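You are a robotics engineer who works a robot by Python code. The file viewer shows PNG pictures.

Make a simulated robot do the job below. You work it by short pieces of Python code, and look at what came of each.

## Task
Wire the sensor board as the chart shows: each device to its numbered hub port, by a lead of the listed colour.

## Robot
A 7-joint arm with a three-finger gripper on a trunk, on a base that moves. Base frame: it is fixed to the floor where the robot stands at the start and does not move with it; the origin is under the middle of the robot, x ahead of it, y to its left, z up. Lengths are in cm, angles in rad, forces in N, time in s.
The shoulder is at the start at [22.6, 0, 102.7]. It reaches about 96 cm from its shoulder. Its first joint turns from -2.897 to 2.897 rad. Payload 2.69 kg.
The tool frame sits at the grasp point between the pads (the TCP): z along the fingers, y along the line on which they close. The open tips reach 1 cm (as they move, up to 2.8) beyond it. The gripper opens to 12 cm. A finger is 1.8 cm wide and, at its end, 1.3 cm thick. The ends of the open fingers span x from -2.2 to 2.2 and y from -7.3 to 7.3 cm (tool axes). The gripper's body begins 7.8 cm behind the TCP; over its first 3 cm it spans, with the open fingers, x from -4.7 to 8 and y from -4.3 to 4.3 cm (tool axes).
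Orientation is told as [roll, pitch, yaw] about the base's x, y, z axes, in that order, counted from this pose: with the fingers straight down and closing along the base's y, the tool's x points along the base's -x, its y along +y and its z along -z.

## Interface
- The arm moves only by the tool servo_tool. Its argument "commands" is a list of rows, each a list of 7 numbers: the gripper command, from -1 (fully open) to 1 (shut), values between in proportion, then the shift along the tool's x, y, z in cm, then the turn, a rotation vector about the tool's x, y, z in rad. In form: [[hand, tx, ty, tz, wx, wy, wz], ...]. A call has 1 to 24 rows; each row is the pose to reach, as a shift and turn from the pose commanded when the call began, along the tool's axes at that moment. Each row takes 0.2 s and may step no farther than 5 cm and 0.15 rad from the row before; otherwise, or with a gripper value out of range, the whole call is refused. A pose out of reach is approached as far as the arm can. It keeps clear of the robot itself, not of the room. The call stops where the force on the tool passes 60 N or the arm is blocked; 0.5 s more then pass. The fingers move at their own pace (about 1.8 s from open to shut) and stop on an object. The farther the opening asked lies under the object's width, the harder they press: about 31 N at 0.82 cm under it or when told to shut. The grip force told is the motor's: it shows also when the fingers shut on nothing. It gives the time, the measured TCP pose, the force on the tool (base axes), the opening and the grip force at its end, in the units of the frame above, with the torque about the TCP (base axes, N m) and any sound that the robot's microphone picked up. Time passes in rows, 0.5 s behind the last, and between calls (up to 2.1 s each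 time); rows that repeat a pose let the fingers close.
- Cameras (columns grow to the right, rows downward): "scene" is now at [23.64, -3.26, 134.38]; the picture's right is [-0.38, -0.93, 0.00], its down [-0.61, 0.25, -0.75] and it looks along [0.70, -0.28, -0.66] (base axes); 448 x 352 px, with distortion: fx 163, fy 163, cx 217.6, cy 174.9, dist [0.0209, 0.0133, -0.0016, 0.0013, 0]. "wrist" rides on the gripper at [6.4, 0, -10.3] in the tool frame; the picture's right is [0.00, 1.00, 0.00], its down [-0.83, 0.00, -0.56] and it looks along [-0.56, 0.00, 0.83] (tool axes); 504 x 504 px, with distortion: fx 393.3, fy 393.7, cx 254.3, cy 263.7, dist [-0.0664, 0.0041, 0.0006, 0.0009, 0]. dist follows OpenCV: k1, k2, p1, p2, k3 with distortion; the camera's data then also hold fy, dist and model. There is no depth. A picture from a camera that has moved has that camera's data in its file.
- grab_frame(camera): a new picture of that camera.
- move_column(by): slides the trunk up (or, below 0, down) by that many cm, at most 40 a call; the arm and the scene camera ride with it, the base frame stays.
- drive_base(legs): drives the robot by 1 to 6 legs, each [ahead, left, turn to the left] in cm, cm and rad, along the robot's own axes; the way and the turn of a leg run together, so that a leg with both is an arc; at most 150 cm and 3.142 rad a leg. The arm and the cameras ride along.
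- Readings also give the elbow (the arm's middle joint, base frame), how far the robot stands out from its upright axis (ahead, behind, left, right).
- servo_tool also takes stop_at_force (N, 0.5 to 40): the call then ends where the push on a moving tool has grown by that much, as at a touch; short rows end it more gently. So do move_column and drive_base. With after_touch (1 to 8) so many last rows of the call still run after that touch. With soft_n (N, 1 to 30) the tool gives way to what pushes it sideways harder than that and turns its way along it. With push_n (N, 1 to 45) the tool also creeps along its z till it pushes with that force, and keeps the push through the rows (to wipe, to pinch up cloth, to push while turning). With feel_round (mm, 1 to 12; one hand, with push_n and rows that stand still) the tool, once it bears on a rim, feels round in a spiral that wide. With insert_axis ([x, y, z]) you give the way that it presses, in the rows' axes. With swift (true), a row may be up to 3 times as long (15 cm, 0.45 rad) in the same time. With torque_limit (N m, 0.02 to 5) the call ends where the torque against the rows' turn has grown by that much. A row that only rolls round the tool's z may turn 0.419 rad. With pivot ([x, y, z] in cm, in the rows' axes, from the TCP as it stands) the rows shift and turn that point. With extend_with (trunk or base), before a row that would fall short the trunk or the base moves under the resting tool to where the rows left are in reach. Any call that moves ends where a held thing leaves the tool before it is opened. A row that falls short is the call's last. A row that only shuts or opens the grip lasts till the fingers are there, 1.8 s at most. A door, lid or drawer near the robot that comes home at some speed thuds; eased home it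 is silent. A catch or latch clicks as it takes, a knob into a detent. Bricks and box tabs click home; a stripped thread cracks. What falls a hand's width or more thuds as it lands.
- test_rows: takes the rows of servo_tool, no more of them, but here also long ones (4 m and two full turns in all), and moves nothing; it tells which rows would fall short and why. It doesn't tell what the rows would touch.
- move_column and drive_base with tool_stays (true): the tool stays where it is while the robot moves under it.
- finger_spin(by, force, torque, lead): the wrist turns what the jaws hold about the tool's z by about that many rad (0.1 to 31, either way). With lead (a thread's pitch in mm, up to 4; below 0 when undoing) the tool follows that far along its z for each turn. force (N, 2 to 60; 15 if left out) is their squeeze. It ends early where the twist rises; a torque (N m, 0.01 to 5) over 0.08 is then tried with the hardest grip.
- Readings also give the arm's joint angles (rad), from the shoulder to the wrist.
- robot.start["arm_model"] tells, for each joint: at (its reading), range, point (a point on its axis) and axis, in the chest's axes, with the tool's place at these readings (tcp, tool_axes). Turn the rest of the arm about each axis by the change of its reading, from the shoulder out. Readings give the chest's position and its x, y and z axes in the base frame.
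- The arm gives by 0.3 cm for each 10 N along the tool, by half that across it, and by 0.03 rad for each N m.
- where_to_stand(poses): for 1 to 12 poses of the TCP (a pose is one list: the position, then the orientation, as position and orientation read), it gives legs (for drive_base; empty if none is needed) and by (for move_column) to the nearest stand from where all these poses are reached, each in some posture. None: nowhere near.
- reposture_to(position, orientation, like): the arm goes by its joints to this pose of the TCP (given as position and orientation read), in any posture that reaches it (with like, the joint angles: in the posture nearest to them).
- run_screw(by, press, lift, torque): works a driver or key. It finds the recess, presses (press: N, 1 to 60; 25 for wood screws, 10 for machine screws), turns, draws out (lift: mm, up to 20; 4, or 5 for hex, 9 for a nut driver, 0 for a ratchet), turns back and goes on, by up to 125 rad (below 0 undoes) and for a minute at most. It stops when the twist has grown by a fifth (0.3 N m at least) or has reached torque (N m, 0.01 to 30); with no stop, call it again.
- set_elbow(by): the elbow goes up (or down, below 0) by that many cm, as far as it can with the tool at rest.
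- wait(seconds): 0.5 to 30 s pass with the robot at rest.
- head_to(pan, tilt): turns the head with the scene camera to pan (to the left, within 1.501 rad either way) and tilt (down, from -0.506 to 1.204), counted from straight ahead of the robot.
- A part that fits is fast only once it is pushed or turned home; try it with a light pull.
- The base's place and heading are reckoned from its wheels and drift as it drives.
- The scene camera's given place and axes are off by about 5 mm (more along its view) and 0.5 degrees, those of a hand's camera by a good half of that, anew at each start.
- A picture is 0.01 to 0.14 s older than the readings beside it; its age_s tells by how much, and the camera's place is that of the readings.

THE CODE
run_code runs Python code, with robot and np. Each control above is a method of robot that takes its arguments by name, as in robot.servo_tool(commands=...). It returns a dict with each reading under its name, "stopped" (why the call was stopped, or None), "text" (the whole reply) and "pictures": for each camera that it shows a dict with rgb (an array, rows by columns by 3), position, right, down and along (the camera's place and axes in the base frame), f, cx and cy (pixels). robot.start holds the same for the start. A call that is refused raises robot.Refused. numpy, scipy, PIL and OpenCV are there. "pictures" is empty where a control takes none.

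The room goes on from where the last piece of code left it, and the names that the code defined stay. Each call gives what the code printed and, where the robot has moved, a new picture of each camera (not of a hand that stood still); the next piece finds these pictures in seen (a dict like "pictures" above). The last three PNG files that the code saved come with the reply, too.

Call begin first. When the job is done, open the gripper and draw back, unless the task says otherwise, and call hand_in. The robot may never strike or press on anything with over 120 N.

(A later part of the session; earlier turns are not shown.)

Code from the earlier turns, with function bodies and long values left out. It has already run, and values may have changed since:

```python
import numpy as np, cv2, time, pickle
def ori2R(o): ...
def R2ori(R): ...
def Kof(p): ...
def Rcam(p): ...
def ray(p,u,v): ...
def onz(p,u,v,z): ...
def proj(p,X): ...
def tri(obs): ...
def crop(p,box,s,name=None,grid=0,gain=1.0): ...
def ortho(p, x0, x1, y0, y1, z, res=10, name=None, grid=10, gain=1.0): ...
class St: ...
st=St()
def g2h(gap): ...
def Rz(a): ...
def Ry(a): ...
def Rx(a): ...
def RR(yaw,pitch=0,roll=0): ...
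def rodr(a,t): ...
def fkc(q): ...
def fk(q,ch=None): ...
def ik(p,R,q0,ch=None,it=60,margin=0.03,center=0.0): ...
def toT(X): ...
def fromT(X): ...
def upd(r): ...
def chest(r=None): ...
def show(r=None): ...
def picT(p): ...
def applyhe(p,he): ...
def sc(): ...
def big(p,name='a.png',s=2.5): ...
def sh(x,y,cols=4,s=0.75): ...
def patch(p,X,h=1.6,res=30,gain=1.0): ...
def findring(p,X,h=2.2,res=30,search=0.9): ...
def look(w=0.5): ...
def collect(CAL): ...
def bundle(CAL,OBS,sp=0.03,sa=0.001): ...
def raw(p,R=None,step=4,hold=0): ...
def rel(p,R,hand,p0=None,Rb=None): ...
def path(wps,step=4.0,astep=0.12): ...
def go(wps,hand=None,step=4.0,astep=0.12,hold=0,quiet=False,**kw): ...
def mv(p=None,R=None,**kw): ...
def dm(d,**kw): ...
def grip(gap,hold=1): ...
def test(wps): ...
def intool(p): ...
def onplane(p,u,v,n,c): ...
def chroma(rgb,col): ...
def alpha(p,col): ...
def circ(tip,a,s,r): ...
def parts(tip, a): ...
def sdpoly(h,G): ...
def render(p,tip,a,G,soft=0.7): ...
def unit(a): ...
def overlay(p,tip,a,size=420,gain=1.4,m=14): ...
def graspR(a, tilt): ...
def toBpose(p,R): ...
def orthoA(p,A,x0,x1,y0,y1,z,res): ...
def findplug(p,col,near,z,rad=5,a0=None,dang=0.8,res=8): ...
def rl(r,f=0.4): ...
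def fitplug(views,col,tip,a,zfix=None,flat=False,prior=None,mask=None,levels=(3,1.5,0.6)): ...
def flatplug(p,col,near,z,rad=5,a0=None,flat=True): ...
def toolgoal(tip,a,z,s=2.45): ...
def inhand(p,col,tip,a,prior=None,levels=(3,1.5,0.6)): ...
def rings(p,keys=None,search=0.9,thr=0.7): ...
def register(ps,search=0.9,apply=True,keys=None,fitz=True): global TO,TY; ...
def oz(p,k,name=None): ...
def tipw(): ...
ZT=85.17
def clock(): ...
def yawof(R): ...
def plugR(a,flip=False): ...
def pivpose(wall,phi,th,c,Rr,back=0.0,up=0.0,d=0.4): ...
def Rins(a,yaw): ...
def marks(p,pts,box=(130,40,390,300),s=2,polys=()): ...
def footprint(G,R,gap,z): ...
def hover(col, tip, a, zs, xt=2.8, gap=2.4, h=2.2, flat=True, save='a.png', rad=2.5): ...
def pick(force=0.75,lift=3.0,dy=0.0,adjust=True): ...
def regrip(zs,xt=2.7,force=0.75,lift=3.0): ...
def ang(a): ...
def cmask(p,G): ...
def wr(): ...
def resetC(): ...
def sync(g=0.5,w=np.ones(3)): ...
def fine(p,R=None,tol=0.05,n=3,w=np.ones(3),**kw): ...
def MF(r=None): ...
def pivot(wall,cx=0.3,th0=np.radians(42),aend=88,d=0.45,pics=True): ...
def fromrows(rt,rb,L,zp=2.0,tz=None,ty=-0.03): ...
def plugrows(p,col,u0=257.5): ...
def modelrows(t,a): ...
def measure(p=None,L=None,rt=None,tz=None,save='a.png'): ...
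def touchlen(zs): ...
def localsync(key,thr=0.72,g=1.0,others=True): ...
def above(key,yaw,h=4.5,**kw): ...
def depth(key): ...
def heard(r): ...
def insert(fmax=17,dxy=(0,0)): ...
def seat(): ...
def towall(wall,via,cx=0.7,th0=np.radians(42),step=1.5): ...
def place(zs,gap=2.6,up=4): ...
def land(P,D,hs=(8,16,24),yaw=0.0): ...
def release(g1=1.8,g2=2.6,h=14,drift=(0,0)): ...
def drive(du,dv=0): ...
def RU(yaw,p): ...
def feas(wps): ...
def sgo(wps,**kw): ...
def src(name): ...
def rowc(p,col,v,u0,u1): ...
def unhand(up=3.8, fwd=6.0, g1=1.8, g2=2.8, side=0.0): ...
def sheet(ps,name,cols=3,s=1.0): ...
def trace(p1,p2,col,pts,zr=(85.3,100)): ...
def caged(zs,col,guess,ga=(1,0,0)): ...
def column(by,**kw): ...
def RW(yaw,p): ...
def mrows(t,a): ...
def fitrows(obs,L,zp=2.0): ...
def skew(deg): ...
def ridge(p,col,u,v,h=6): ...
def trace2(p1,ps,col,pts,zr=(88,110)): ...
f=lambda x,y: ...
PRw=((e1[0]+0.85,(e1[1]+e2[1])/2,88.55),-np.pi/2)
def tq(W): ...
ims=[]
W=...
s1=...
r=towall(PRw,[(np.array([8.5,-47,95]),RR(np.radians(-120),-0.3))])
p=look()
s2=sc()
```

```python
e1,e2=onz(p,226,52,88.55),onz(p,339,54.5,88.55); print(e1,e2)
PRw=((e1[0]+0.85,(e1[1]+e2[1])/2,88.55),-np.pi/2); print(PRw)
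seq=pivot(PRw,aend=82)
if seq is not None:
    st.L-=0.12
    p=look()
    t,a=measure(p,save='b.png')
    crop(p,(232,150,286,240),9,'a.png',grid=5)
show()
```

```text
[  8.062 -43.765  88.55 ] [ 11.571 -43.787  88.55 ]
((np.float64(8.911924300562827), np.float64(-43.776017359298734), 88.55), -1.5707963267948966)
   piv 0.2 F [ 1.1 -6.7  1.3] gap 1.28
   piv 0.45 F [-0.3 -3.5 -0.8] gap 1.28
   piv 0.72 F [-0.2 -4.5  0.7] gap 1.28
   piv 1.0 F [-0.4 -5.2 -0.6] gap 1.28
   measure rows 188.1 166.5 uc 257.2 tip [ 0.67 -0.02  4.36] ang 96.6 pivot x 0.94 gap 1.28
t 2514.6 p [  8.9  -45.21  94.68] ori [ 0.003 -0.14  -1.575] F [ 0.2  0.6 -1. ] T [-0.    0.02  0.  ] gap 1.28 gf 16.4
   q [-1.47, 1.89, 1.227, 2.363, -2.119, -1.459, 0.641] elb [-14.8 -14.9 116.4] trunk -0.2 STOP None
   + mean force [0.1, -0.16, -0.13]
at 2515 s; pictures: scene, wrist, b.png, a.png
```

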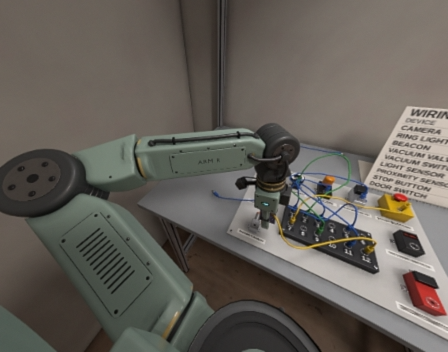

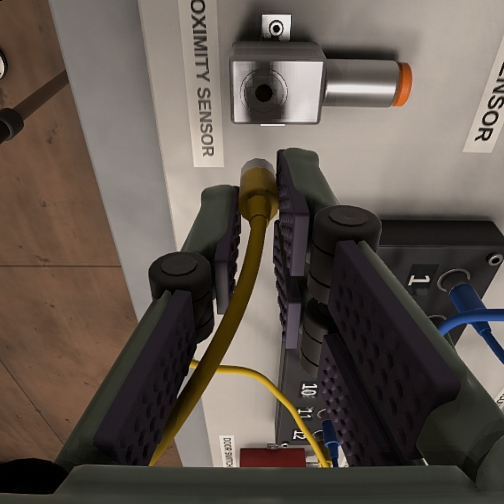

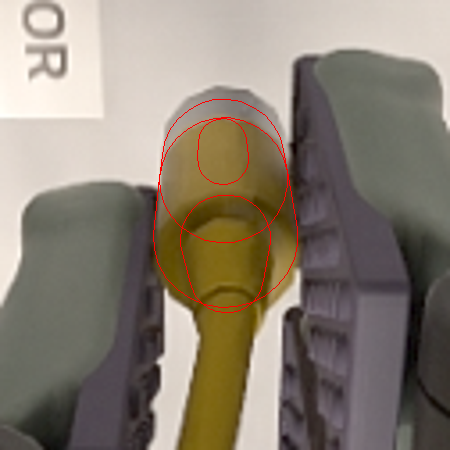

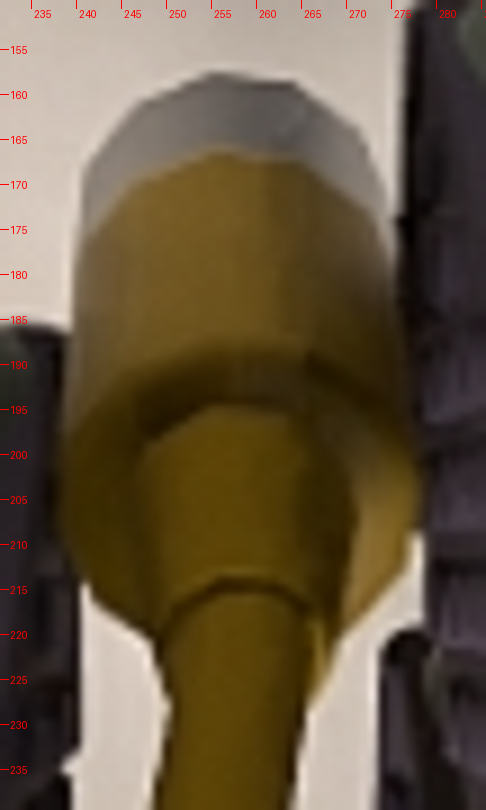

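```python
st.H=fitrows([157.7,166,np.nan,194.5,213.5,np.nan],st.L)
ims=[]
W=[(np.array([8,-48,101]),RW(-110,0)),(np.array([6,-62,106]),RW(-155,0.05)),(np.array([6.5,-79,104]),RW(-200,0.0))]
print(tq(W))
for w in W:
    r=sgo([w],step=0.5,stop_at_force=4,hold=1); print(r['ok'],MF())
    s1=sc(); ims.append(crop(s1,(240,170,448,330),2.5))
    if not r['ok']: break
sheet(ims,'a.png',3); show()
```

```text
fitrows tip [ 0.92 -0.01  4.38] ang 89.3 pivot 0.89 res [ 0.  -0.3  0.6 -0.4]
every row is in reach
True [ 0.42  -0.523  0.3  ]
True [ 0.586  0.127 -0.4  ]
True [ 0.314 -0.034  1.2  ]
t 2532.9 p [  6.16 -79.06 103.99] ori [0.002 0.003 2.788] F [ 0.3 -0.   1.2] T [ 0.04 -0.03  0.02] gap 1.32 gf 15.9
   q [-0.206, 1.95, 1.19, 1.902, -2.058, -1.777, 1.682] elb [ 11.6 -44.4 118.4] trunk -0.2 STOP None
   + ok True
at 2533 s; pictures: scene, wrist, a.png
```

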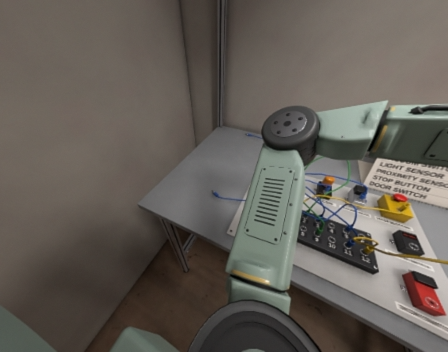

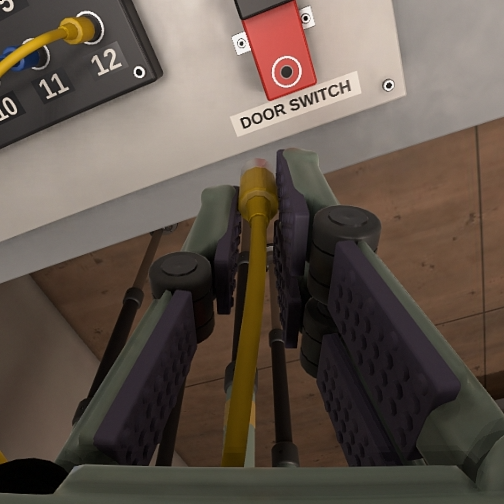

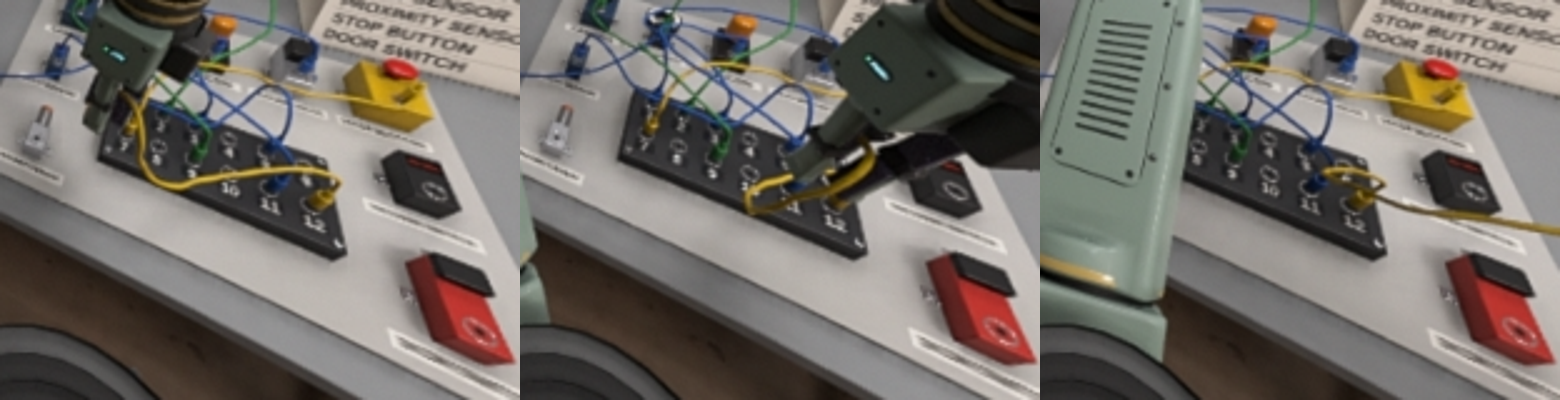

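```python
r=above('door',np.radians(-200),h=3.4,step=0.5,stop_at_force=5); print(r['ok'],MF())
p=look()
sheet([crop(p,(232,150,286,240),6,grid=5),overlay(intool(p),st.H[0],st.H[1],450,1.5)],'a.png',2)
show()
```

```text
rings {'door': np.float64(0.92)} off [ 0.23 -0.18  0.  ] corr [-0.06  0.08  0.1 ]
   rings {'door': np.float64(0.93)} off [ 0.32 -0.12  0.  ] corr [-0.12 -0.04 -0.02]
True [-0.336  0.132 -0.2  ]
t 2537.9 p [  7.78 -81.59  96.6 ] ori [-0.002 -0.015  2.788] F [ 0.   0.9 -1. ] T [ 0.   -0.02  0.01] gap 1.32 gf 15.9
   q [-0.147, 1.866, 1.344, 1.913, -1.941, -1.682, 1.684] elb [ 12.9 -46.4 115.1] trunk -0.2 STOP None
   + mean force [0.05, 0.0, -0.69]
at 2538 s; pictures: scene, wrist, a.png
```

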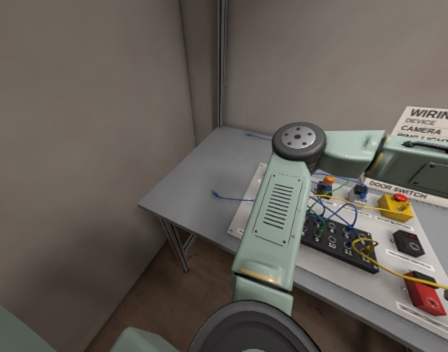

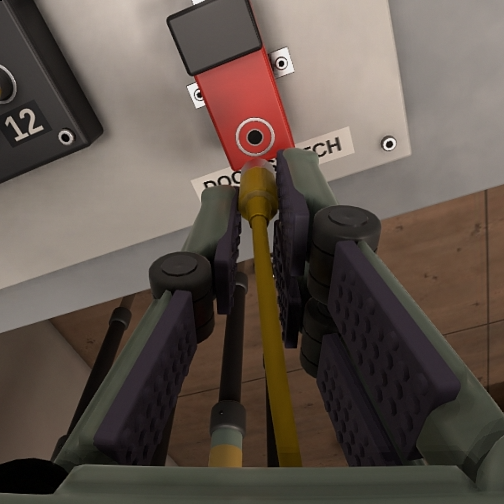

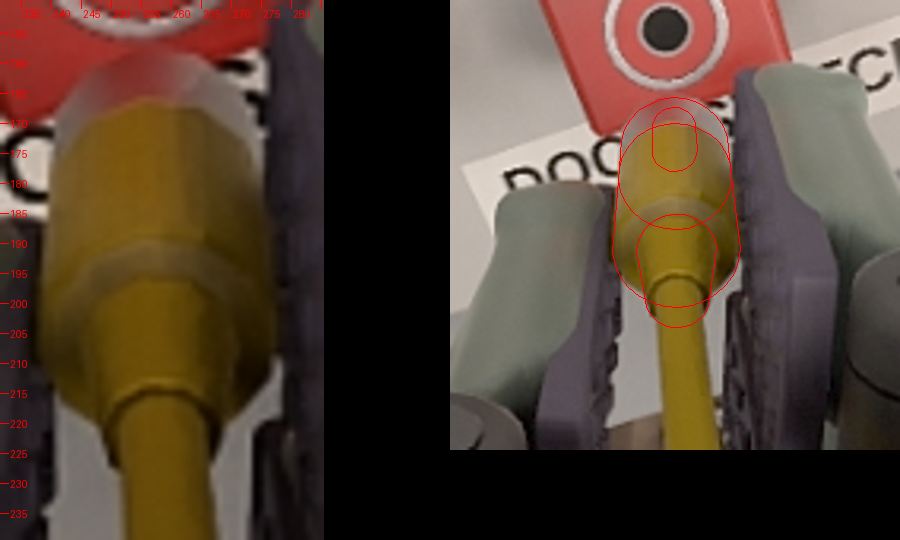

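```python
ok=insert(); print(ok)
if ok: print('seat',seat())
show()
```

```text
no ring seen
   SOUND heard snap
   depth,Fz,Fxy [(-0.09, -0.3, 0.6), (0.05, -0.5, 0.8), (0.07, 3.0, 1.4), (0.25, 4.1, 0.6), (0.25, 5.2, 1.4), (0.39, 8.5, 1.9), (0.45, 10.8, 1.0), (0.84, 9.0, 2.0), (0.81, 10.2, 4.3)] snap True
True
   pressed [ 0.7 -2.9 15.7] depth 0.97
   pulled [ 0.1  0.2 -7.9] depth 0.91
seat True
t 2554.8 p [  7.53 -81.35  92.45] ori [-0.001 -0.015  2.796] F [ 0.7 -2.5 -6.1] T [-0.06  0.06  0.  ] gap 1.28 gf 15.8
   q [-0.157, 1.819, 1.414, 1.963, -1.874, -1.62, 1.662] elb [ 13.5 -46.1 113.2] trunk -0.2 STOP None
   + ok True
at 2555 s; pictures: scene, wrist
```

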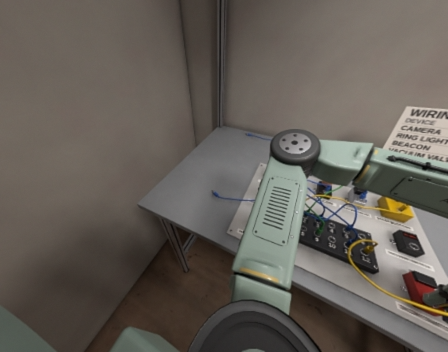

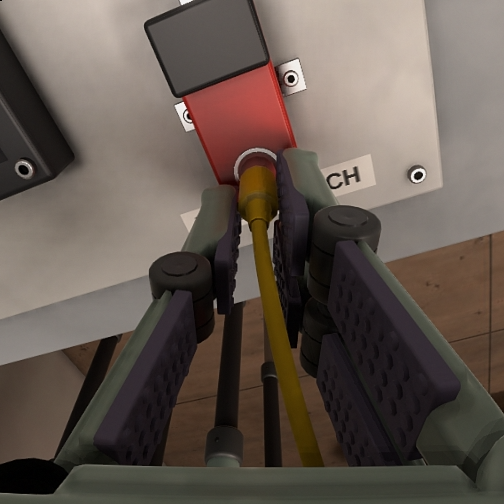

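```python
for i in range(6):
    r=dm([0,0,-0.12],step=0.08,hold=3); F=MF(); print(F.round(1),round(depth('door'),2),heard(r))
    if F[2]>7: break
dm([0,0,0.12],step=0.08,hold=3); print(MF().round(1))
ok=unhand(up=3.8,fwd=6,g2=2.4); print(ok)
p=look(); s2=sc()
show()
```

```text
[ 0.  -0.6 -0.4] 0.8 
[ 0.3 -0.1  2.9] 0.8 
[-0.3 -0.   5. ] 0.8 
[ 1.  -1.4  8.5] 0.83 
[ 1.  -1.6  6.6]
   out True [ 0.  -0.3  0. ]
True
t 2572.1 p [ 13.4  -83.43  95.94] ori [ 0.    -0.01   2.797] F [ 0.3 -0.   0.7] T [0.03 0.01 0.03] gap 2.4 gf 0.0
   q [-0.105, 1.833, 1.389, 1.742, -1.869, -1.702, 1.815] elb [ 13.6 -47.3 113.8] trunk -0.2 STOP None
   + mean force [0.28, 0.04, 0.02]
at 2572 s; pictures: scene, wrist
```

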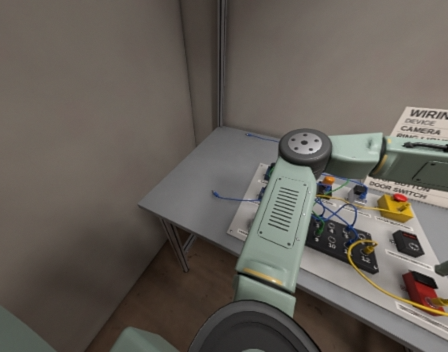

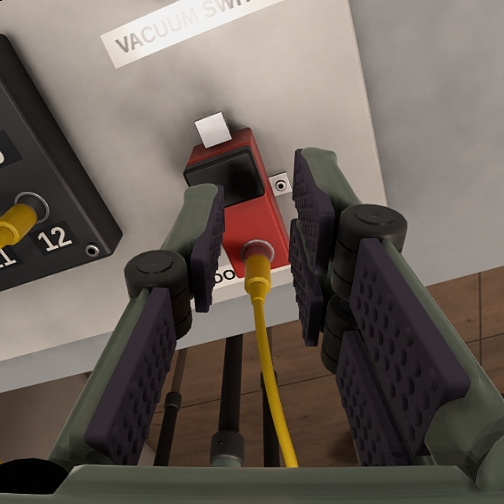

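```python
r=sgo([(np.array([16,-84,104]),RW(-195,0)),(np.array([18,-82,112]),RW(-150,0.15))],step=1.5,hold=1); pa=look()
r=sgo([(np.array([18,-76,114]),RW(-70,0.25))],step=2,hold=1); pb=look()
r=sgo([(np.array([16,-62,116]),RW(0,0.3))],step=2,hold=1); pc=look()
r=sgo([(np.array([36,-28,112]),RW(0,0.6))],step=3,hold=1); pd=look(); s1=sc()
sheet([pa,pb,pc],'a.png',3); crop(s1,(200,110,448,340),4,'b.png',grid=10)
print(st.r['text'])
```

```text
t: 2586.2
position: [80.89, -17.83, 111.67]
orientation: [0.004, -0.596, -0.209]
force: [-0.3, 0.0, 0.0]
mean force: [0.07, 0.22, -0.09]
torque: [0.0, -0.01, -0.01]
finger_gap: 2.4
gripper_force: 0.0
joint angles: [-1.166, 1.709, 0.976, 1.583, -1.464, -1.621, -0.417]
elbow: [43.27, 1.85, 110.55]
trunk travel left (down, up): [-61.5, -0.2]
robot x, y, heading: [-1.61, -20.9, -0.207]
stands out: [83.4, 30.6, 38.1, 30.6]
chest position: [10.86, -23.67, 103.92]
chest axes: [[0.9792, -0.2031, 0.0], [0.2031, 0.9792, 0.0], [0.0, 0.0, 1.0]]
head pan, tilt: [0.449, 0.749]
at 2586 s; pictures: scene, wrist, a.png, b.png
```

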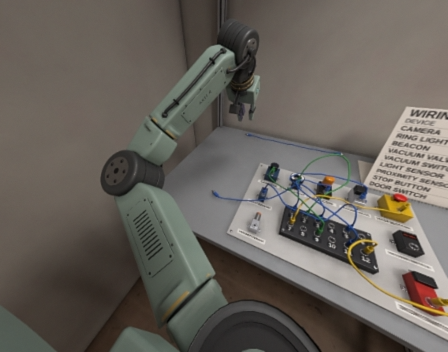

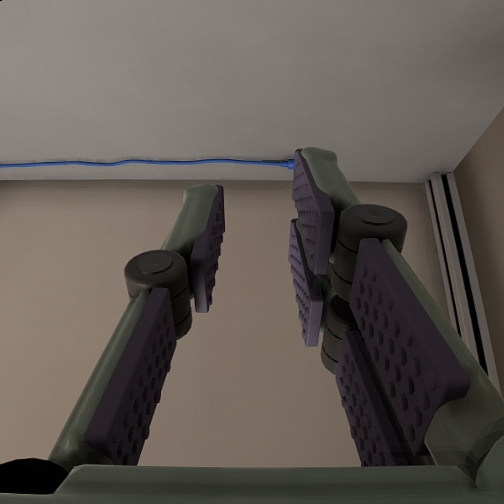

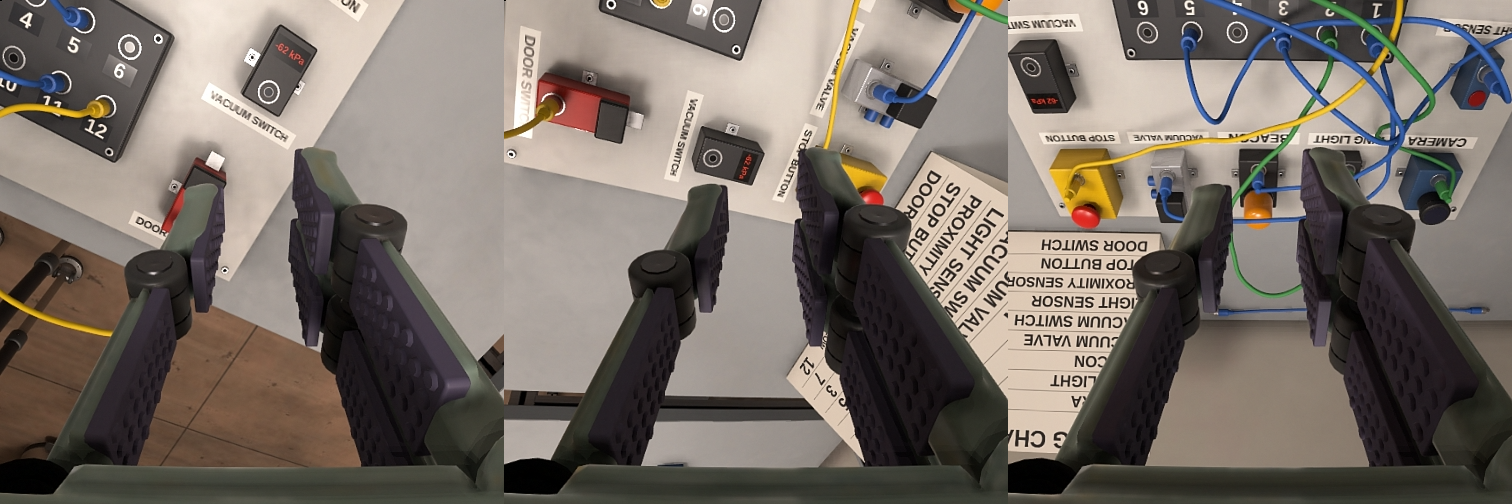

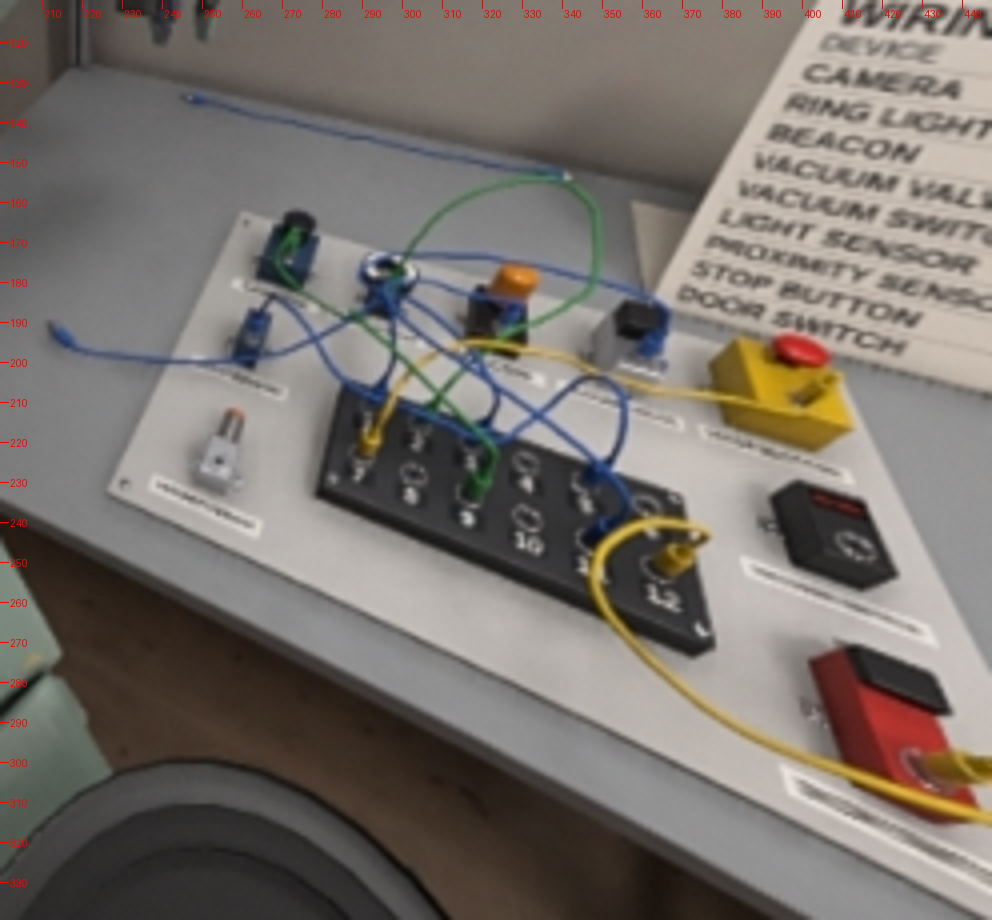

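```python
for px in [(292,163),(275,162),(220,158),(160,161),(100,164),(5,165)]: print(px,onz(pd,*px,85.5).round(1))
for px in [(420,182),(280,181),(100,180),(5,180)]: print('wall',px,onz(pd,*px,ZT).round(1))
for tilt in (0,0.3,0.5,0.7,0.9,1.1):
    best=None
    for u in range(72,38,-2):
        if feas([(np.array([u-3,-28,95]),RW(0,tilt)),(np.array([u,-28,87.3]),RW(0,tilt))]): best=u; break
    print(tilt,best)
```

```text
(292, 163) [ 67.5 -22.6  85.5]
(275, 162) [ 67.3 -24.9  85.5]
(220, 158) [ 66.5 -31.9  85.5]
(160, 161) [ 67.2 -39.8  85.5]
(100, 164) [ 67.8 -47.9  85.5]
(5, 165) [ 67.7 -60.9  85.5]
wall (420, 182) [71.9 -3.8 85.2]
wall (280, 181) [ 72.1 -23.8  85.2]
wall (100, 180) [ 72.  -49.4  85.2]
wall (5, 180) [ 71.7 -63.4  85.2]
0 48
0.3 54
0.5 58
0.7 62
0.9 66
1.1 68
at 2586 s; pictures: scene, wrist
```

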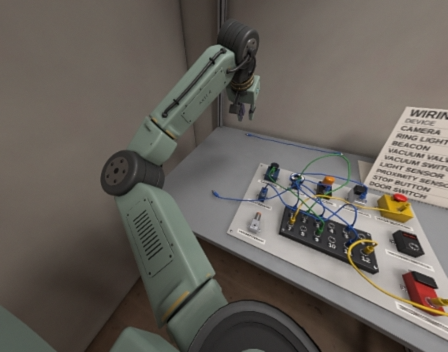

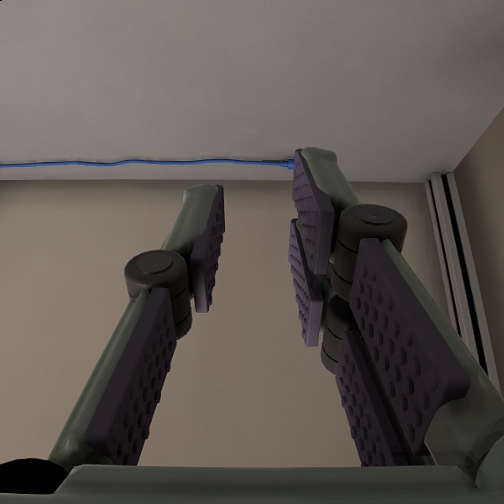

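```python
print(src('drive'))
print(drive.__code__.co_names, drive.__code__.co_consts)
r=drive(0,8); show()
r=drive(11,0); show()
print(st.r['text'])
p=look(); s1=sc()
```

```text
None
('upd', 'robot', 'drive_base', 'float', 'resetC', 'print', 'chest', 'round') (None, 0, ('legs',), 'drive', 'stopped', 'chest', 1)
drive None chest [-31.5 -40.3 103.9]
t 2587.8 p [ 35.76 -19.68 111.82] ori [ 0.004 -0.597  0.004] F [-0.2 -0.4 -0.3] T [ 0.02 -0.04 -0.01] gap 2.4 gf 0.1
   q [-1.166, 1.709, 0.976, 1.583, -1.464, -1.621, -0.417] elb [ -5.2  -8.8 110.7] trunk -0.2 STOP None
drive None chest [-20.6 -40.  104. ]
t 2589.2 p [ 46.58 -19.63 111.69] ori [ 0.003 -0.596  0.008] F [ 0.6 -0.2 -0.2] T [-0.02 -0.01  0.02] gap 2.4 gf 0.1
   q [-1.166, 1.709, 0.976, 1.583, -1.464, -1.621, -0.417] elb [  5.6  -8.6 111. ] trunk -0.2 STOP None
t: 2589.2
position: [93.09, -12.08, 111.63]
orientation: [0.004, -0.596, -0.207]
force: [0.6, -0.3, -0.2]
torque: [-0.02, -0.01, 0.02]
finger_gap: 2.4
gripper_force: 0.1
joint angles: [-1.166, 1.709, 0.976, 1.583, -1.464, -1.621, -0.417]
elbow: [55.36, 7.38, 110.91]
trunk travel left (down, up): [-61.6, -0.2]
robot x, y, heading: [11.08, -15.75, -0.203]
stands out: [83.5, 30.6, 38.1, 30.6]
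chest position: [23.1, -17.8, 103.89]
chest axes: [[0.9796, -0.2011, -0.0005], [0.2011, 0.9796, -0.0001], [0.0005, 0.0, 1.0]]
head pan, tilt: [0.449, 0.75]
at 2590 s; pictures: scene, wrist
```

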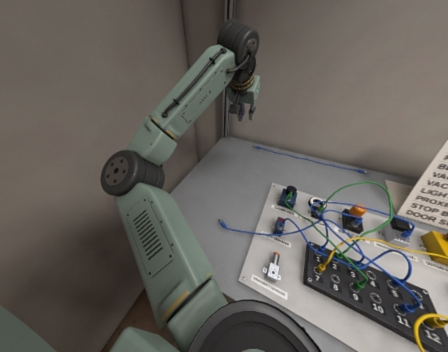

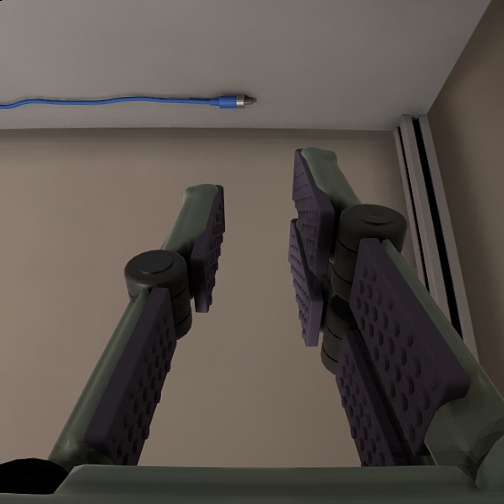

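```python
t,a,e,s=flatplug(p,'b',onz(p,229,102,85.8)[:2],85.8,rad=3,a0=np.array([0,1.,0])); print(t,a,e,s)
for px in [(380,129.5),(240,128),(100,127.5)]: print('wall',px,onz(p,*px,ZT).round(2))
crop(p,(150,70,330,150),5,'a.png',grid=10,gain=1.3)
for yaw in (90,-90):
  for tilt in (0.3,0.35,0.4,0.45,0.5):
    best=None
    for u in np.arange(71,62,-1):
        if feas([(np.array([55,-22,102]),RW(yaw,0.45)),(np.array([u-1,-22,92]),RW(yaw,tilt)),(np.array([u,-22,87.5]),RW(yaw,tilt))]): best=u; break
    print(yaw,tilt,best)
```

```text
[ 67.346 -19.492  85.8  ] [0.004 1.    0.   ] 0.019459444600549974 0.8014541625976562
wall (380, 129.5) [71.99 -4.42 85.17]
wall (240, 128) [ 72.08 -20.92  85.17]
wall (100, 127.5) [ 71.94 -37.36  85.17]
90 0.3 66
90 0.35 67
90 0.4 68
90 0.45 69
90 0.5 70
-90 0.3 66
-90 0.35 67
-90 0.4 68
-90 0.45 69
-90 0.5 70
at 2590 s; pictures: scene, wrist, a.png
```

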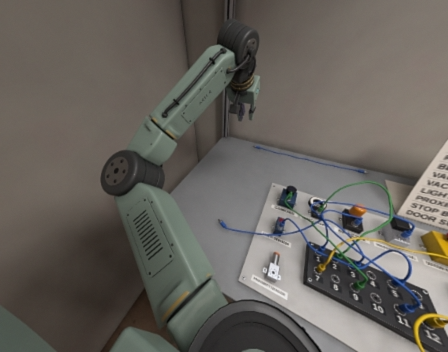

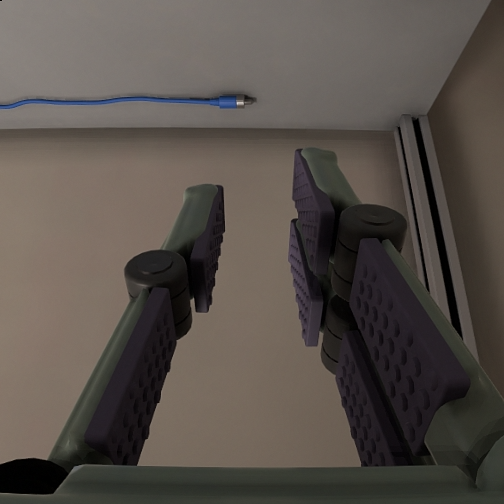

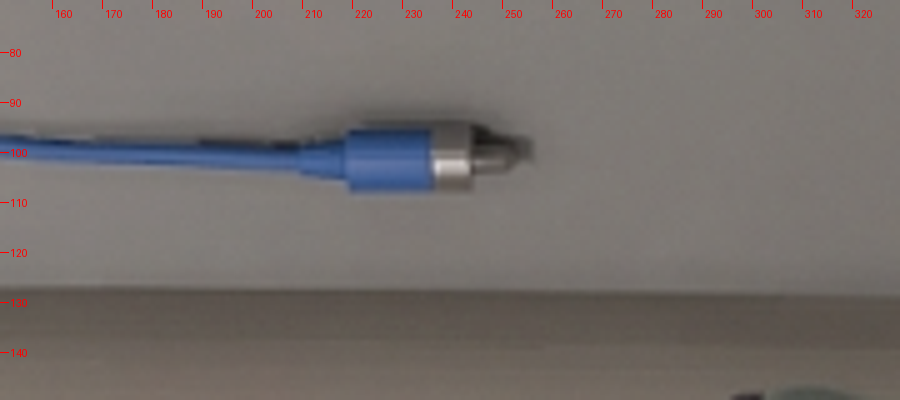

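```python
grip(0.05)
W=[(np.array([55,-22,104]),RW(90,0.5)),(np.array([65.5,-22.6,95]),RW(90,0.47)),(np.array([68.0,-22.6,91]),RW(90,0.47))]
print(tq(W))
r=sgo(W[:2],step=2.5,hold=1); r=sgo(W[2:],step=0.4,stop_at_force=4,hold=2); print(r['ok'],MF())
p=look(); s1=sc(); show()
big(p,'a.png',2.0)
```

```text
every row is in reach
True [-0.302 -0.352  0.1  ]
t 2600.1 p [ 68.12 -22.73  91.35] ori [-0.471  0.003  1.57 ] F [ 1.2 -1.7 -0.6] T [-0.01  0.01  0.01] gap 0.0 gf 24.2
   q [-0.532, 1.562, 1.143, 0.634, -1.196, -1.339, -1.616] elb [ 22.  -24.5 104.9] trunk -0.2 STOP None
   + mean force [0.22, 0.22, 0.19]
at 2600 s; pictures: scene, wrist, a.png
```

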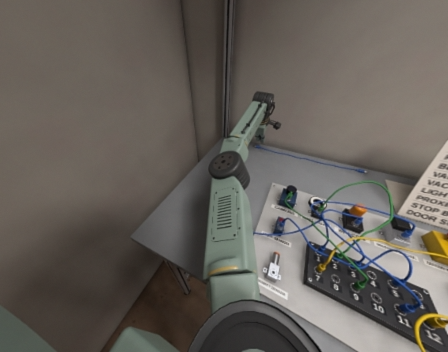

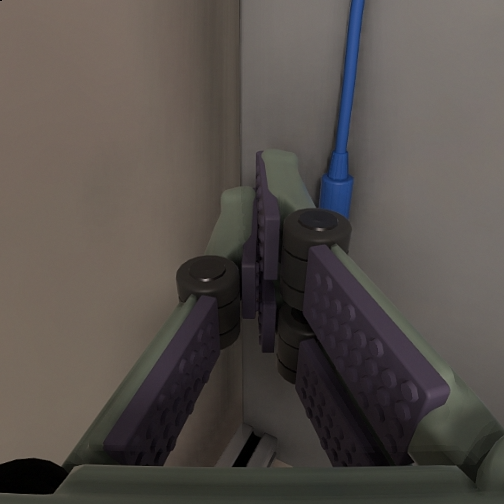

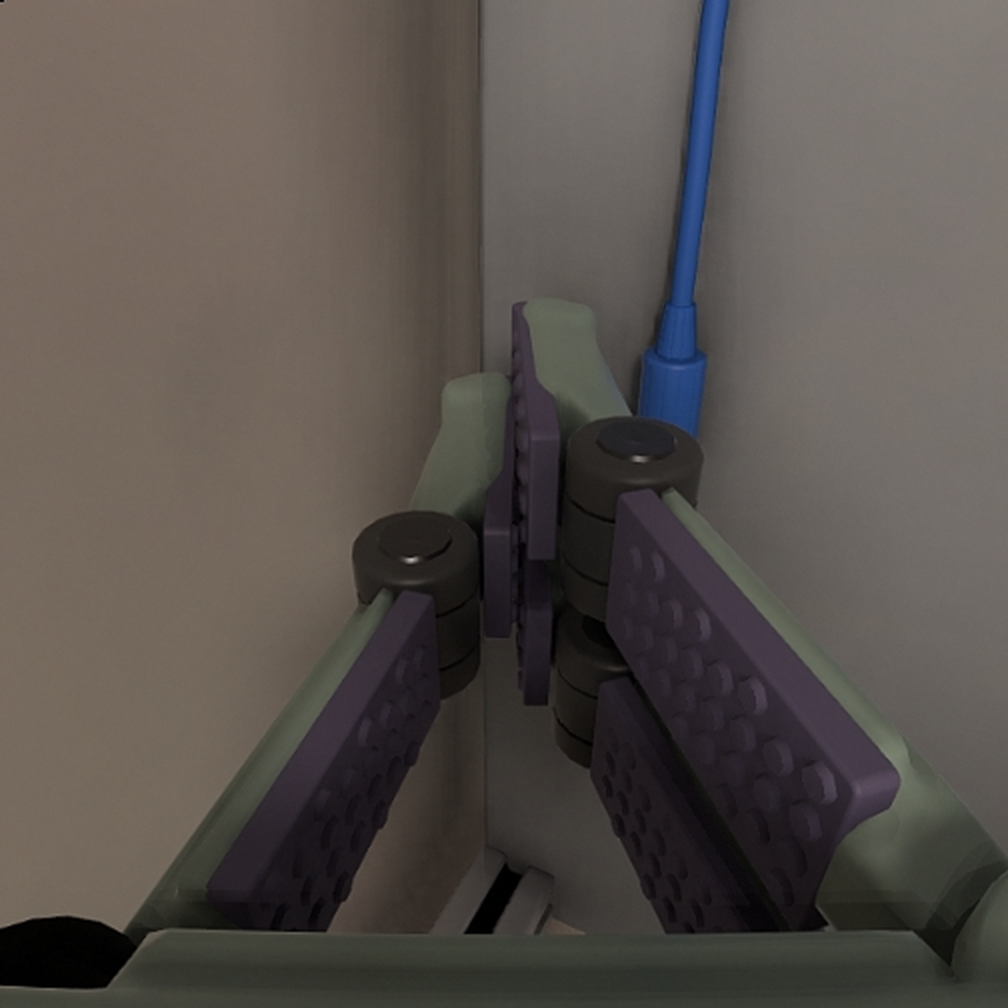

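```python
b=onz(p,337,190,85.8); w=onz(p,241,150,ZT); print(b,w,onz(p,341,152,85.6))
uu=b[0]+1.3; print('TCP u',uu,'far corner',uu+2.3)
R=RW(90,0.47)
r=mv(np.array([uu,-22.6,89.8]),R,step=0.3,stop_at_force=4,hold=1); print(r['ok'])
if r['ok']:
    r=dm([0,0,-2.3],step=0.12,stop_at_force=3.5,quiet=True); print('stopped',r['stopped'] is not None,st.p)
p=look(); show(); big(p,'a.png',2.0)
```

```text
[ 67.31  -22.587  85.8  ] [ 72.074 -23.348  85.17 ] [ 67.388 -24.09   85.6  ]
TCP u 68.60989150949365 far corner 70.90989150949365
True
stopped False [ 68.636 -22.603  87.85 ]
t 2606.6 p [ 68.65 -22.75  87.89] ori [-0.471  0.002  1.571] F [-0.7  1.4  0.2] T [-0.01 -0.02 -0.01] gap 0.0 gf 24.8
   q [-0.517, 1.531, 1.194, 0.595, -1.22, -1.272, -1.6] elb [ 22.  -24.8 103.9] trunk -0.2 STOP None
   + mean force [0.24, -0.45, -0.11]
at 2607 s; pictures: scene, wrist, a.png
```

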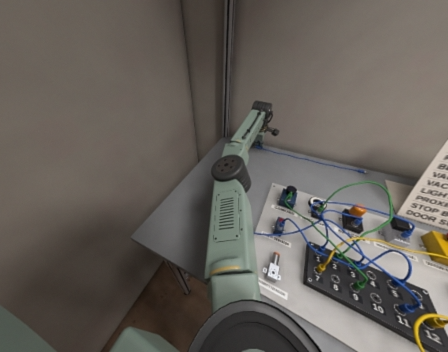

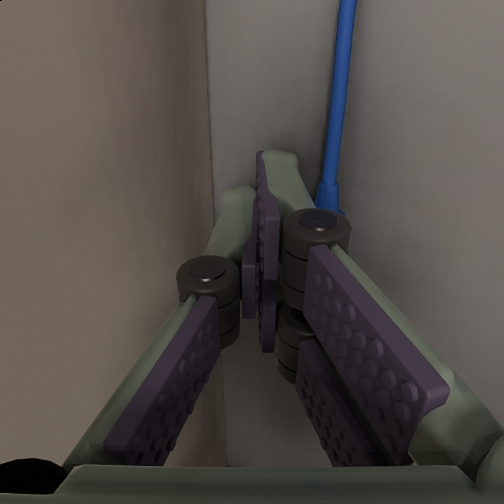

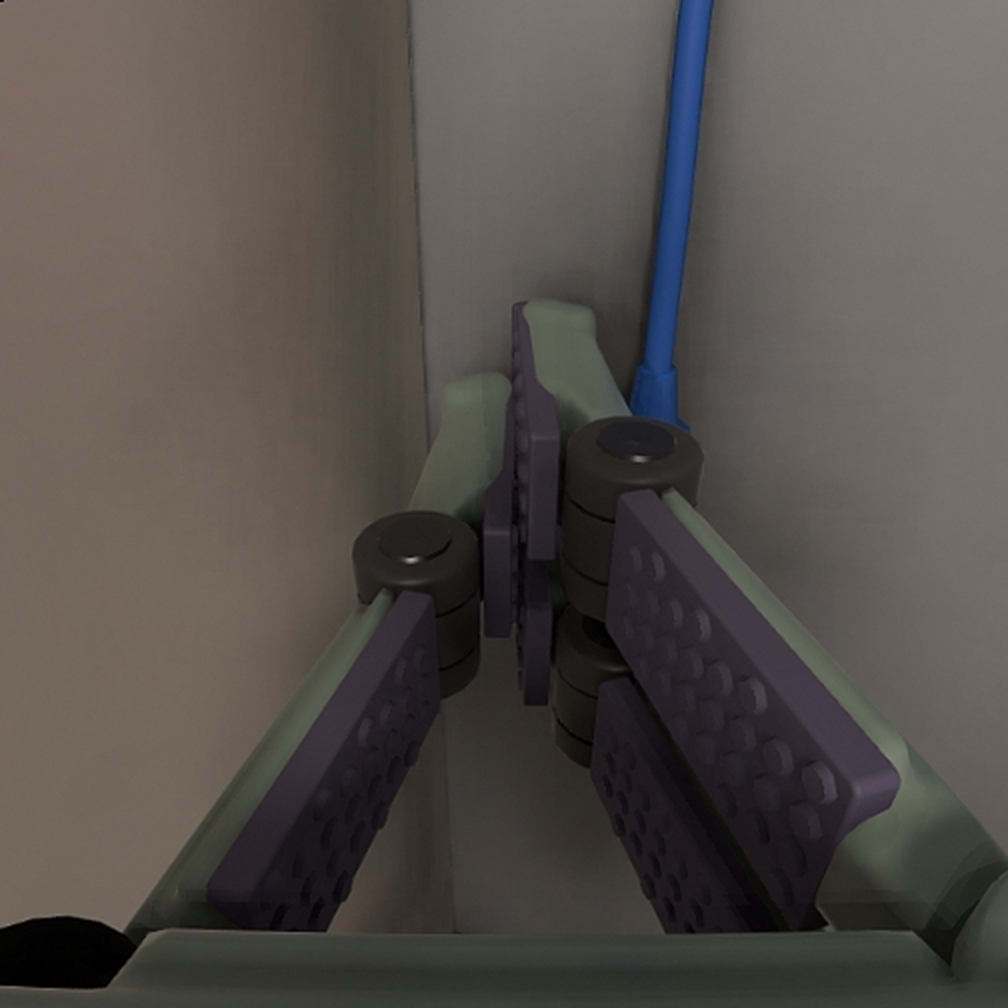

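```python
r=dm([0,0,-0.7],step=0.08,stop_at_force=3.5,quiet=True); print('stopped',r['stopped'] is not None,st.p)
dm([0,0,0.12],hold=2); print(MF())
z0=st.Cp[2]; ims=[]
for i in range(2):
    r=dm([-3.5,-0.3,0],step=0.25,stop_at_force=5,hold=1); print(r['ok'],MF(),st.p); ims.append(wr())
    if not r['ok']: break
sheet(ims,'a.png',2); show()
```

```text
stopped True [ 68.63  -22.758  87.848]
[0.229 0.265 0.02 ]
True [-0.098 -0.021 -0.1  ] [ 65.136 -22.789  88.13 ]
True [-0.761 -0.267 -0.1  ] [ 61.436 -23.141  88.01 ]
t 2616.4 p [ 61.67 -23.33  88.03] ori [-0.473  0.004  1.572] F [-0.8 -0.3 -0.1] T [-0.01  0.01 -0.03] gap 0.0 gf 24.8
   q [-0.805, 1.438, 1.22, 1.169, -1.171, -1.384, -1.861] elb [ 16.5 -16.3 100.4] trunk -0.3 STOP None
   + ok True
at 2616 s; pictures: scene, wrist, a.png
```

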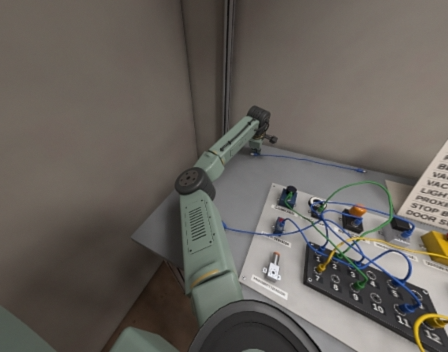

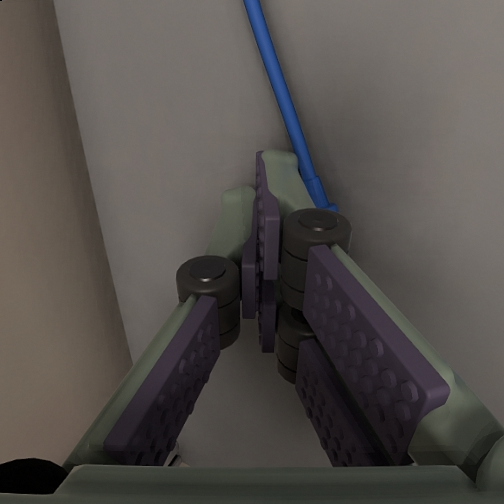

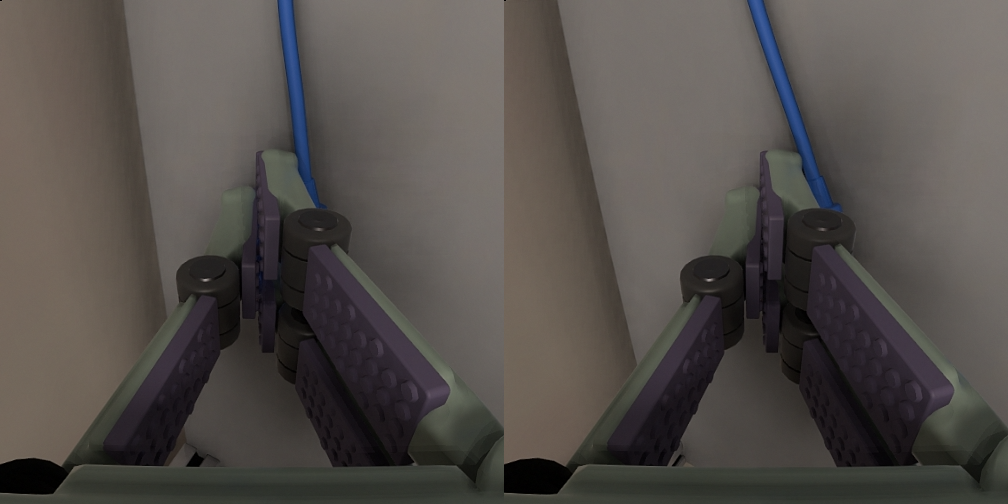

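```python
ims=[]
for d in ([-3,-0.8,0],[-3,-1.2,0]):
    r=dm(d,step=0.25,stop_at_force=5,hold=1); print(r['ok'],MF(),st.p); ims.append(wr())
    if not r['ok']: break
dm([1.2,0,0.5],step=0.3); dm([0,0,4],step=1)
r=sgo([(np.array([54,-25,97]),RW(20,0.3)),(np.array([53,-25,96]),RW(-110,0.1))],step=2.5,hold=1); grip(3.0)
p=look(); sheet(ims,'a.png',2); show()
```

```text
True [ 0.051 -0.705  0.   ] [ 58.562 -23.949  87.94 ]
True [ 0.208  0.455 -0.4  ] [ 55.611 -25.06   88.09 ]
would fall short: row 2 (row 2: joint 7 at its end (1 is at the shoulder); short by 0.2 cm and 0.559 rad; another posture of the arm reaches the last pose; with extend_with the robot looks for a place from which the rows are in reach)
Traceback (most recent call last):
  File "code253", line 6, in <module>
    r=sgo([(np.array([54,-25,97]),RW(20,0.3)),(np.array([53,-25,96]),RW(-110,0.1))],step=2.5,hold=1); grip(3.0)
  File "code96", line 4, in sgo
    if not feas(wps): test(wps); raise RuntimeError('not feasible')
                                 ^^^^^^^^^^^^^^^^^^^^^^^^^^^^^^^^^^
RuntimeError: not feasible
at 2625 s; pictures: scene, wrist
```

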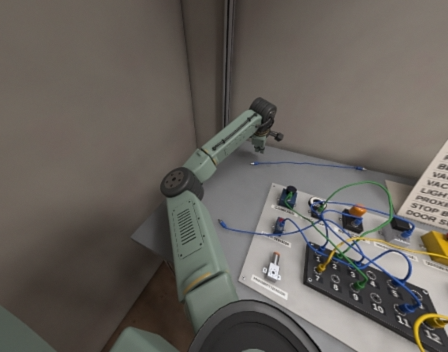

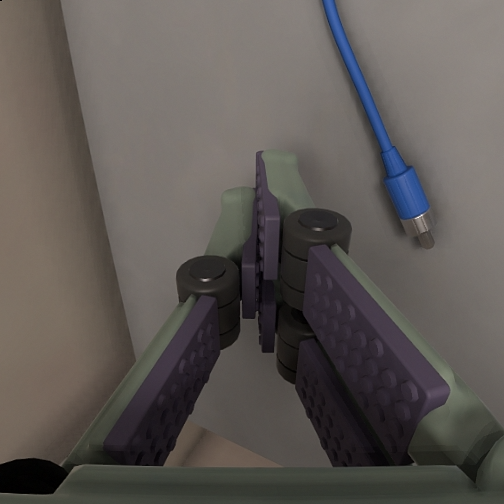

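```python
p=wr()
t,a,e,s=flatplug(p,'b',onz(p,406,195,85.8)[:2],85.8,rad=3,a0=unit([-0.4,1.,0])); print(t,a,e,s)
r=sgo([(np.array([54,-25,97]),RW(10,0.3))],step=2.5,hold=0)
r=sgo([(np.array([54,-25,95]),plugR(unit([a[0],a[1],0])))],step=2.5,hold=1,hand=g2h(3.0))
print(hover('b',t,a,ZT,xt=3.1,gap=2.2))
show()
```

```text
[ 51.907 -23.08   85.796] [-0.546  0.838  0.003] 0.010077395367777468 0.8683755857135178
   plug [ 52.1  -23.09  85.81] [-0.543  0.84   0.008] e 0.007 s 0.85
(array([ 52.096, -23.089,  85.81 ]), array([-0.543,  0.84 ,  0.008]))
t 2632.0 p [ 53.57 -25.23  90.07] ori [-0.     0.003 -0.991] F [-0.3 -0.6 -0.9] T [0.02 0.05 0.01] gap 3.01 gf 0.0
   q [-0.712, 1.614, 1.349, 1.011, -1.489, -1.784, 0.709] elb [ 18.5 -18.8 106.2] trunk -0.3 STOP None
   + mean force [-0.49, 0.51, -0.04]
at 2632 s; pictures: scene, wrist, a.png
```

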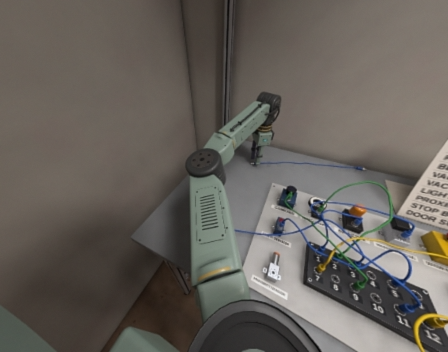

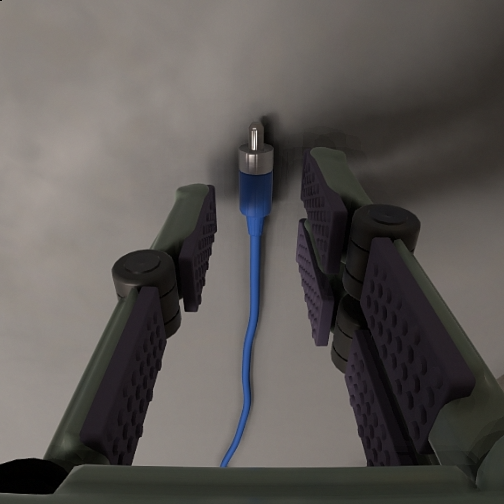

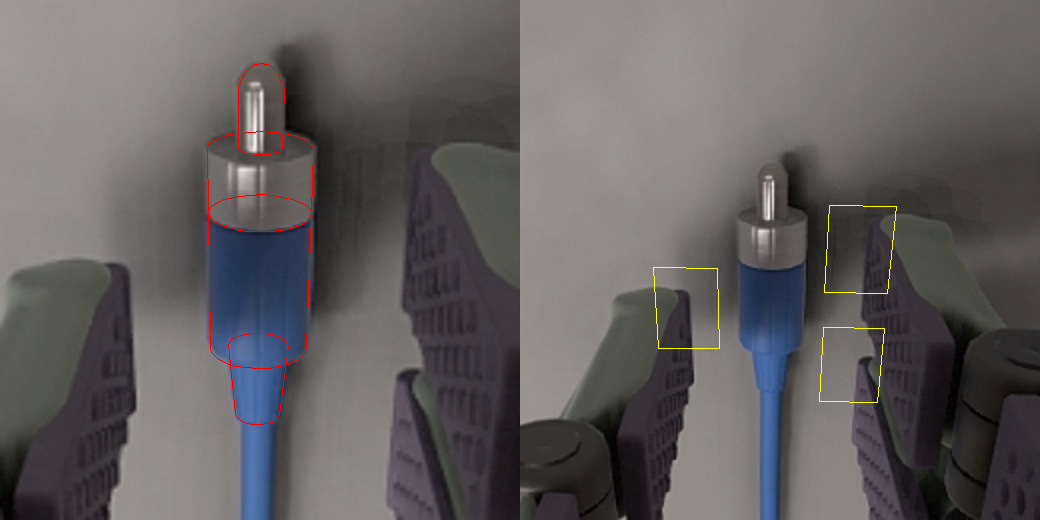

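```python
t,aa=pick()
overlay(intool(st.pic),t,aa,450,1.5).save('b.png')
W=[(np.array([52,-17,96]),RW(-65,0.05)),(np.array([50,-5,106]),RW(-70,0.2))]
print(tq(W))
r=sgo(W,step=1.0,hold=2); print(r['ok'],MF())
s1=sc(); crop(s1,(170,60,420,290),4,'a.png',grid=10); show()
```

```text
touch: tips over surface 0.32 stopped True
   caged [ 3.17 -0.18  2.35] [ 1.   -0.01 -0.01] 0.028
   gap 1.3 gf 15.9
   in hand [ 3.18 -0.01  2.31] [ 1.   -0.   -0.03] 0.015 gap 1.3
every row is in reach
True [-0.094  0.481 -0.09 ]
t 2648.5 p [ 49.91  -5.27 106.02] ori [ 0.19  -0.072 -1.229] F [0.5 0.4 1.1] T [0.02 0.01 0.05] gap 1.3 gf 15.9
   q [-0.874, 1.829, 1.19, 0.653, -1.475, -1.806, 1.421] elb [ 13.6 -15.5 114.6] trunk -0.3 STOP None
   + mean force [0.01, 0.49, -0.09]
   + ok True
at 2649 s; pictures: scene, wrist, b.png, a.png
```

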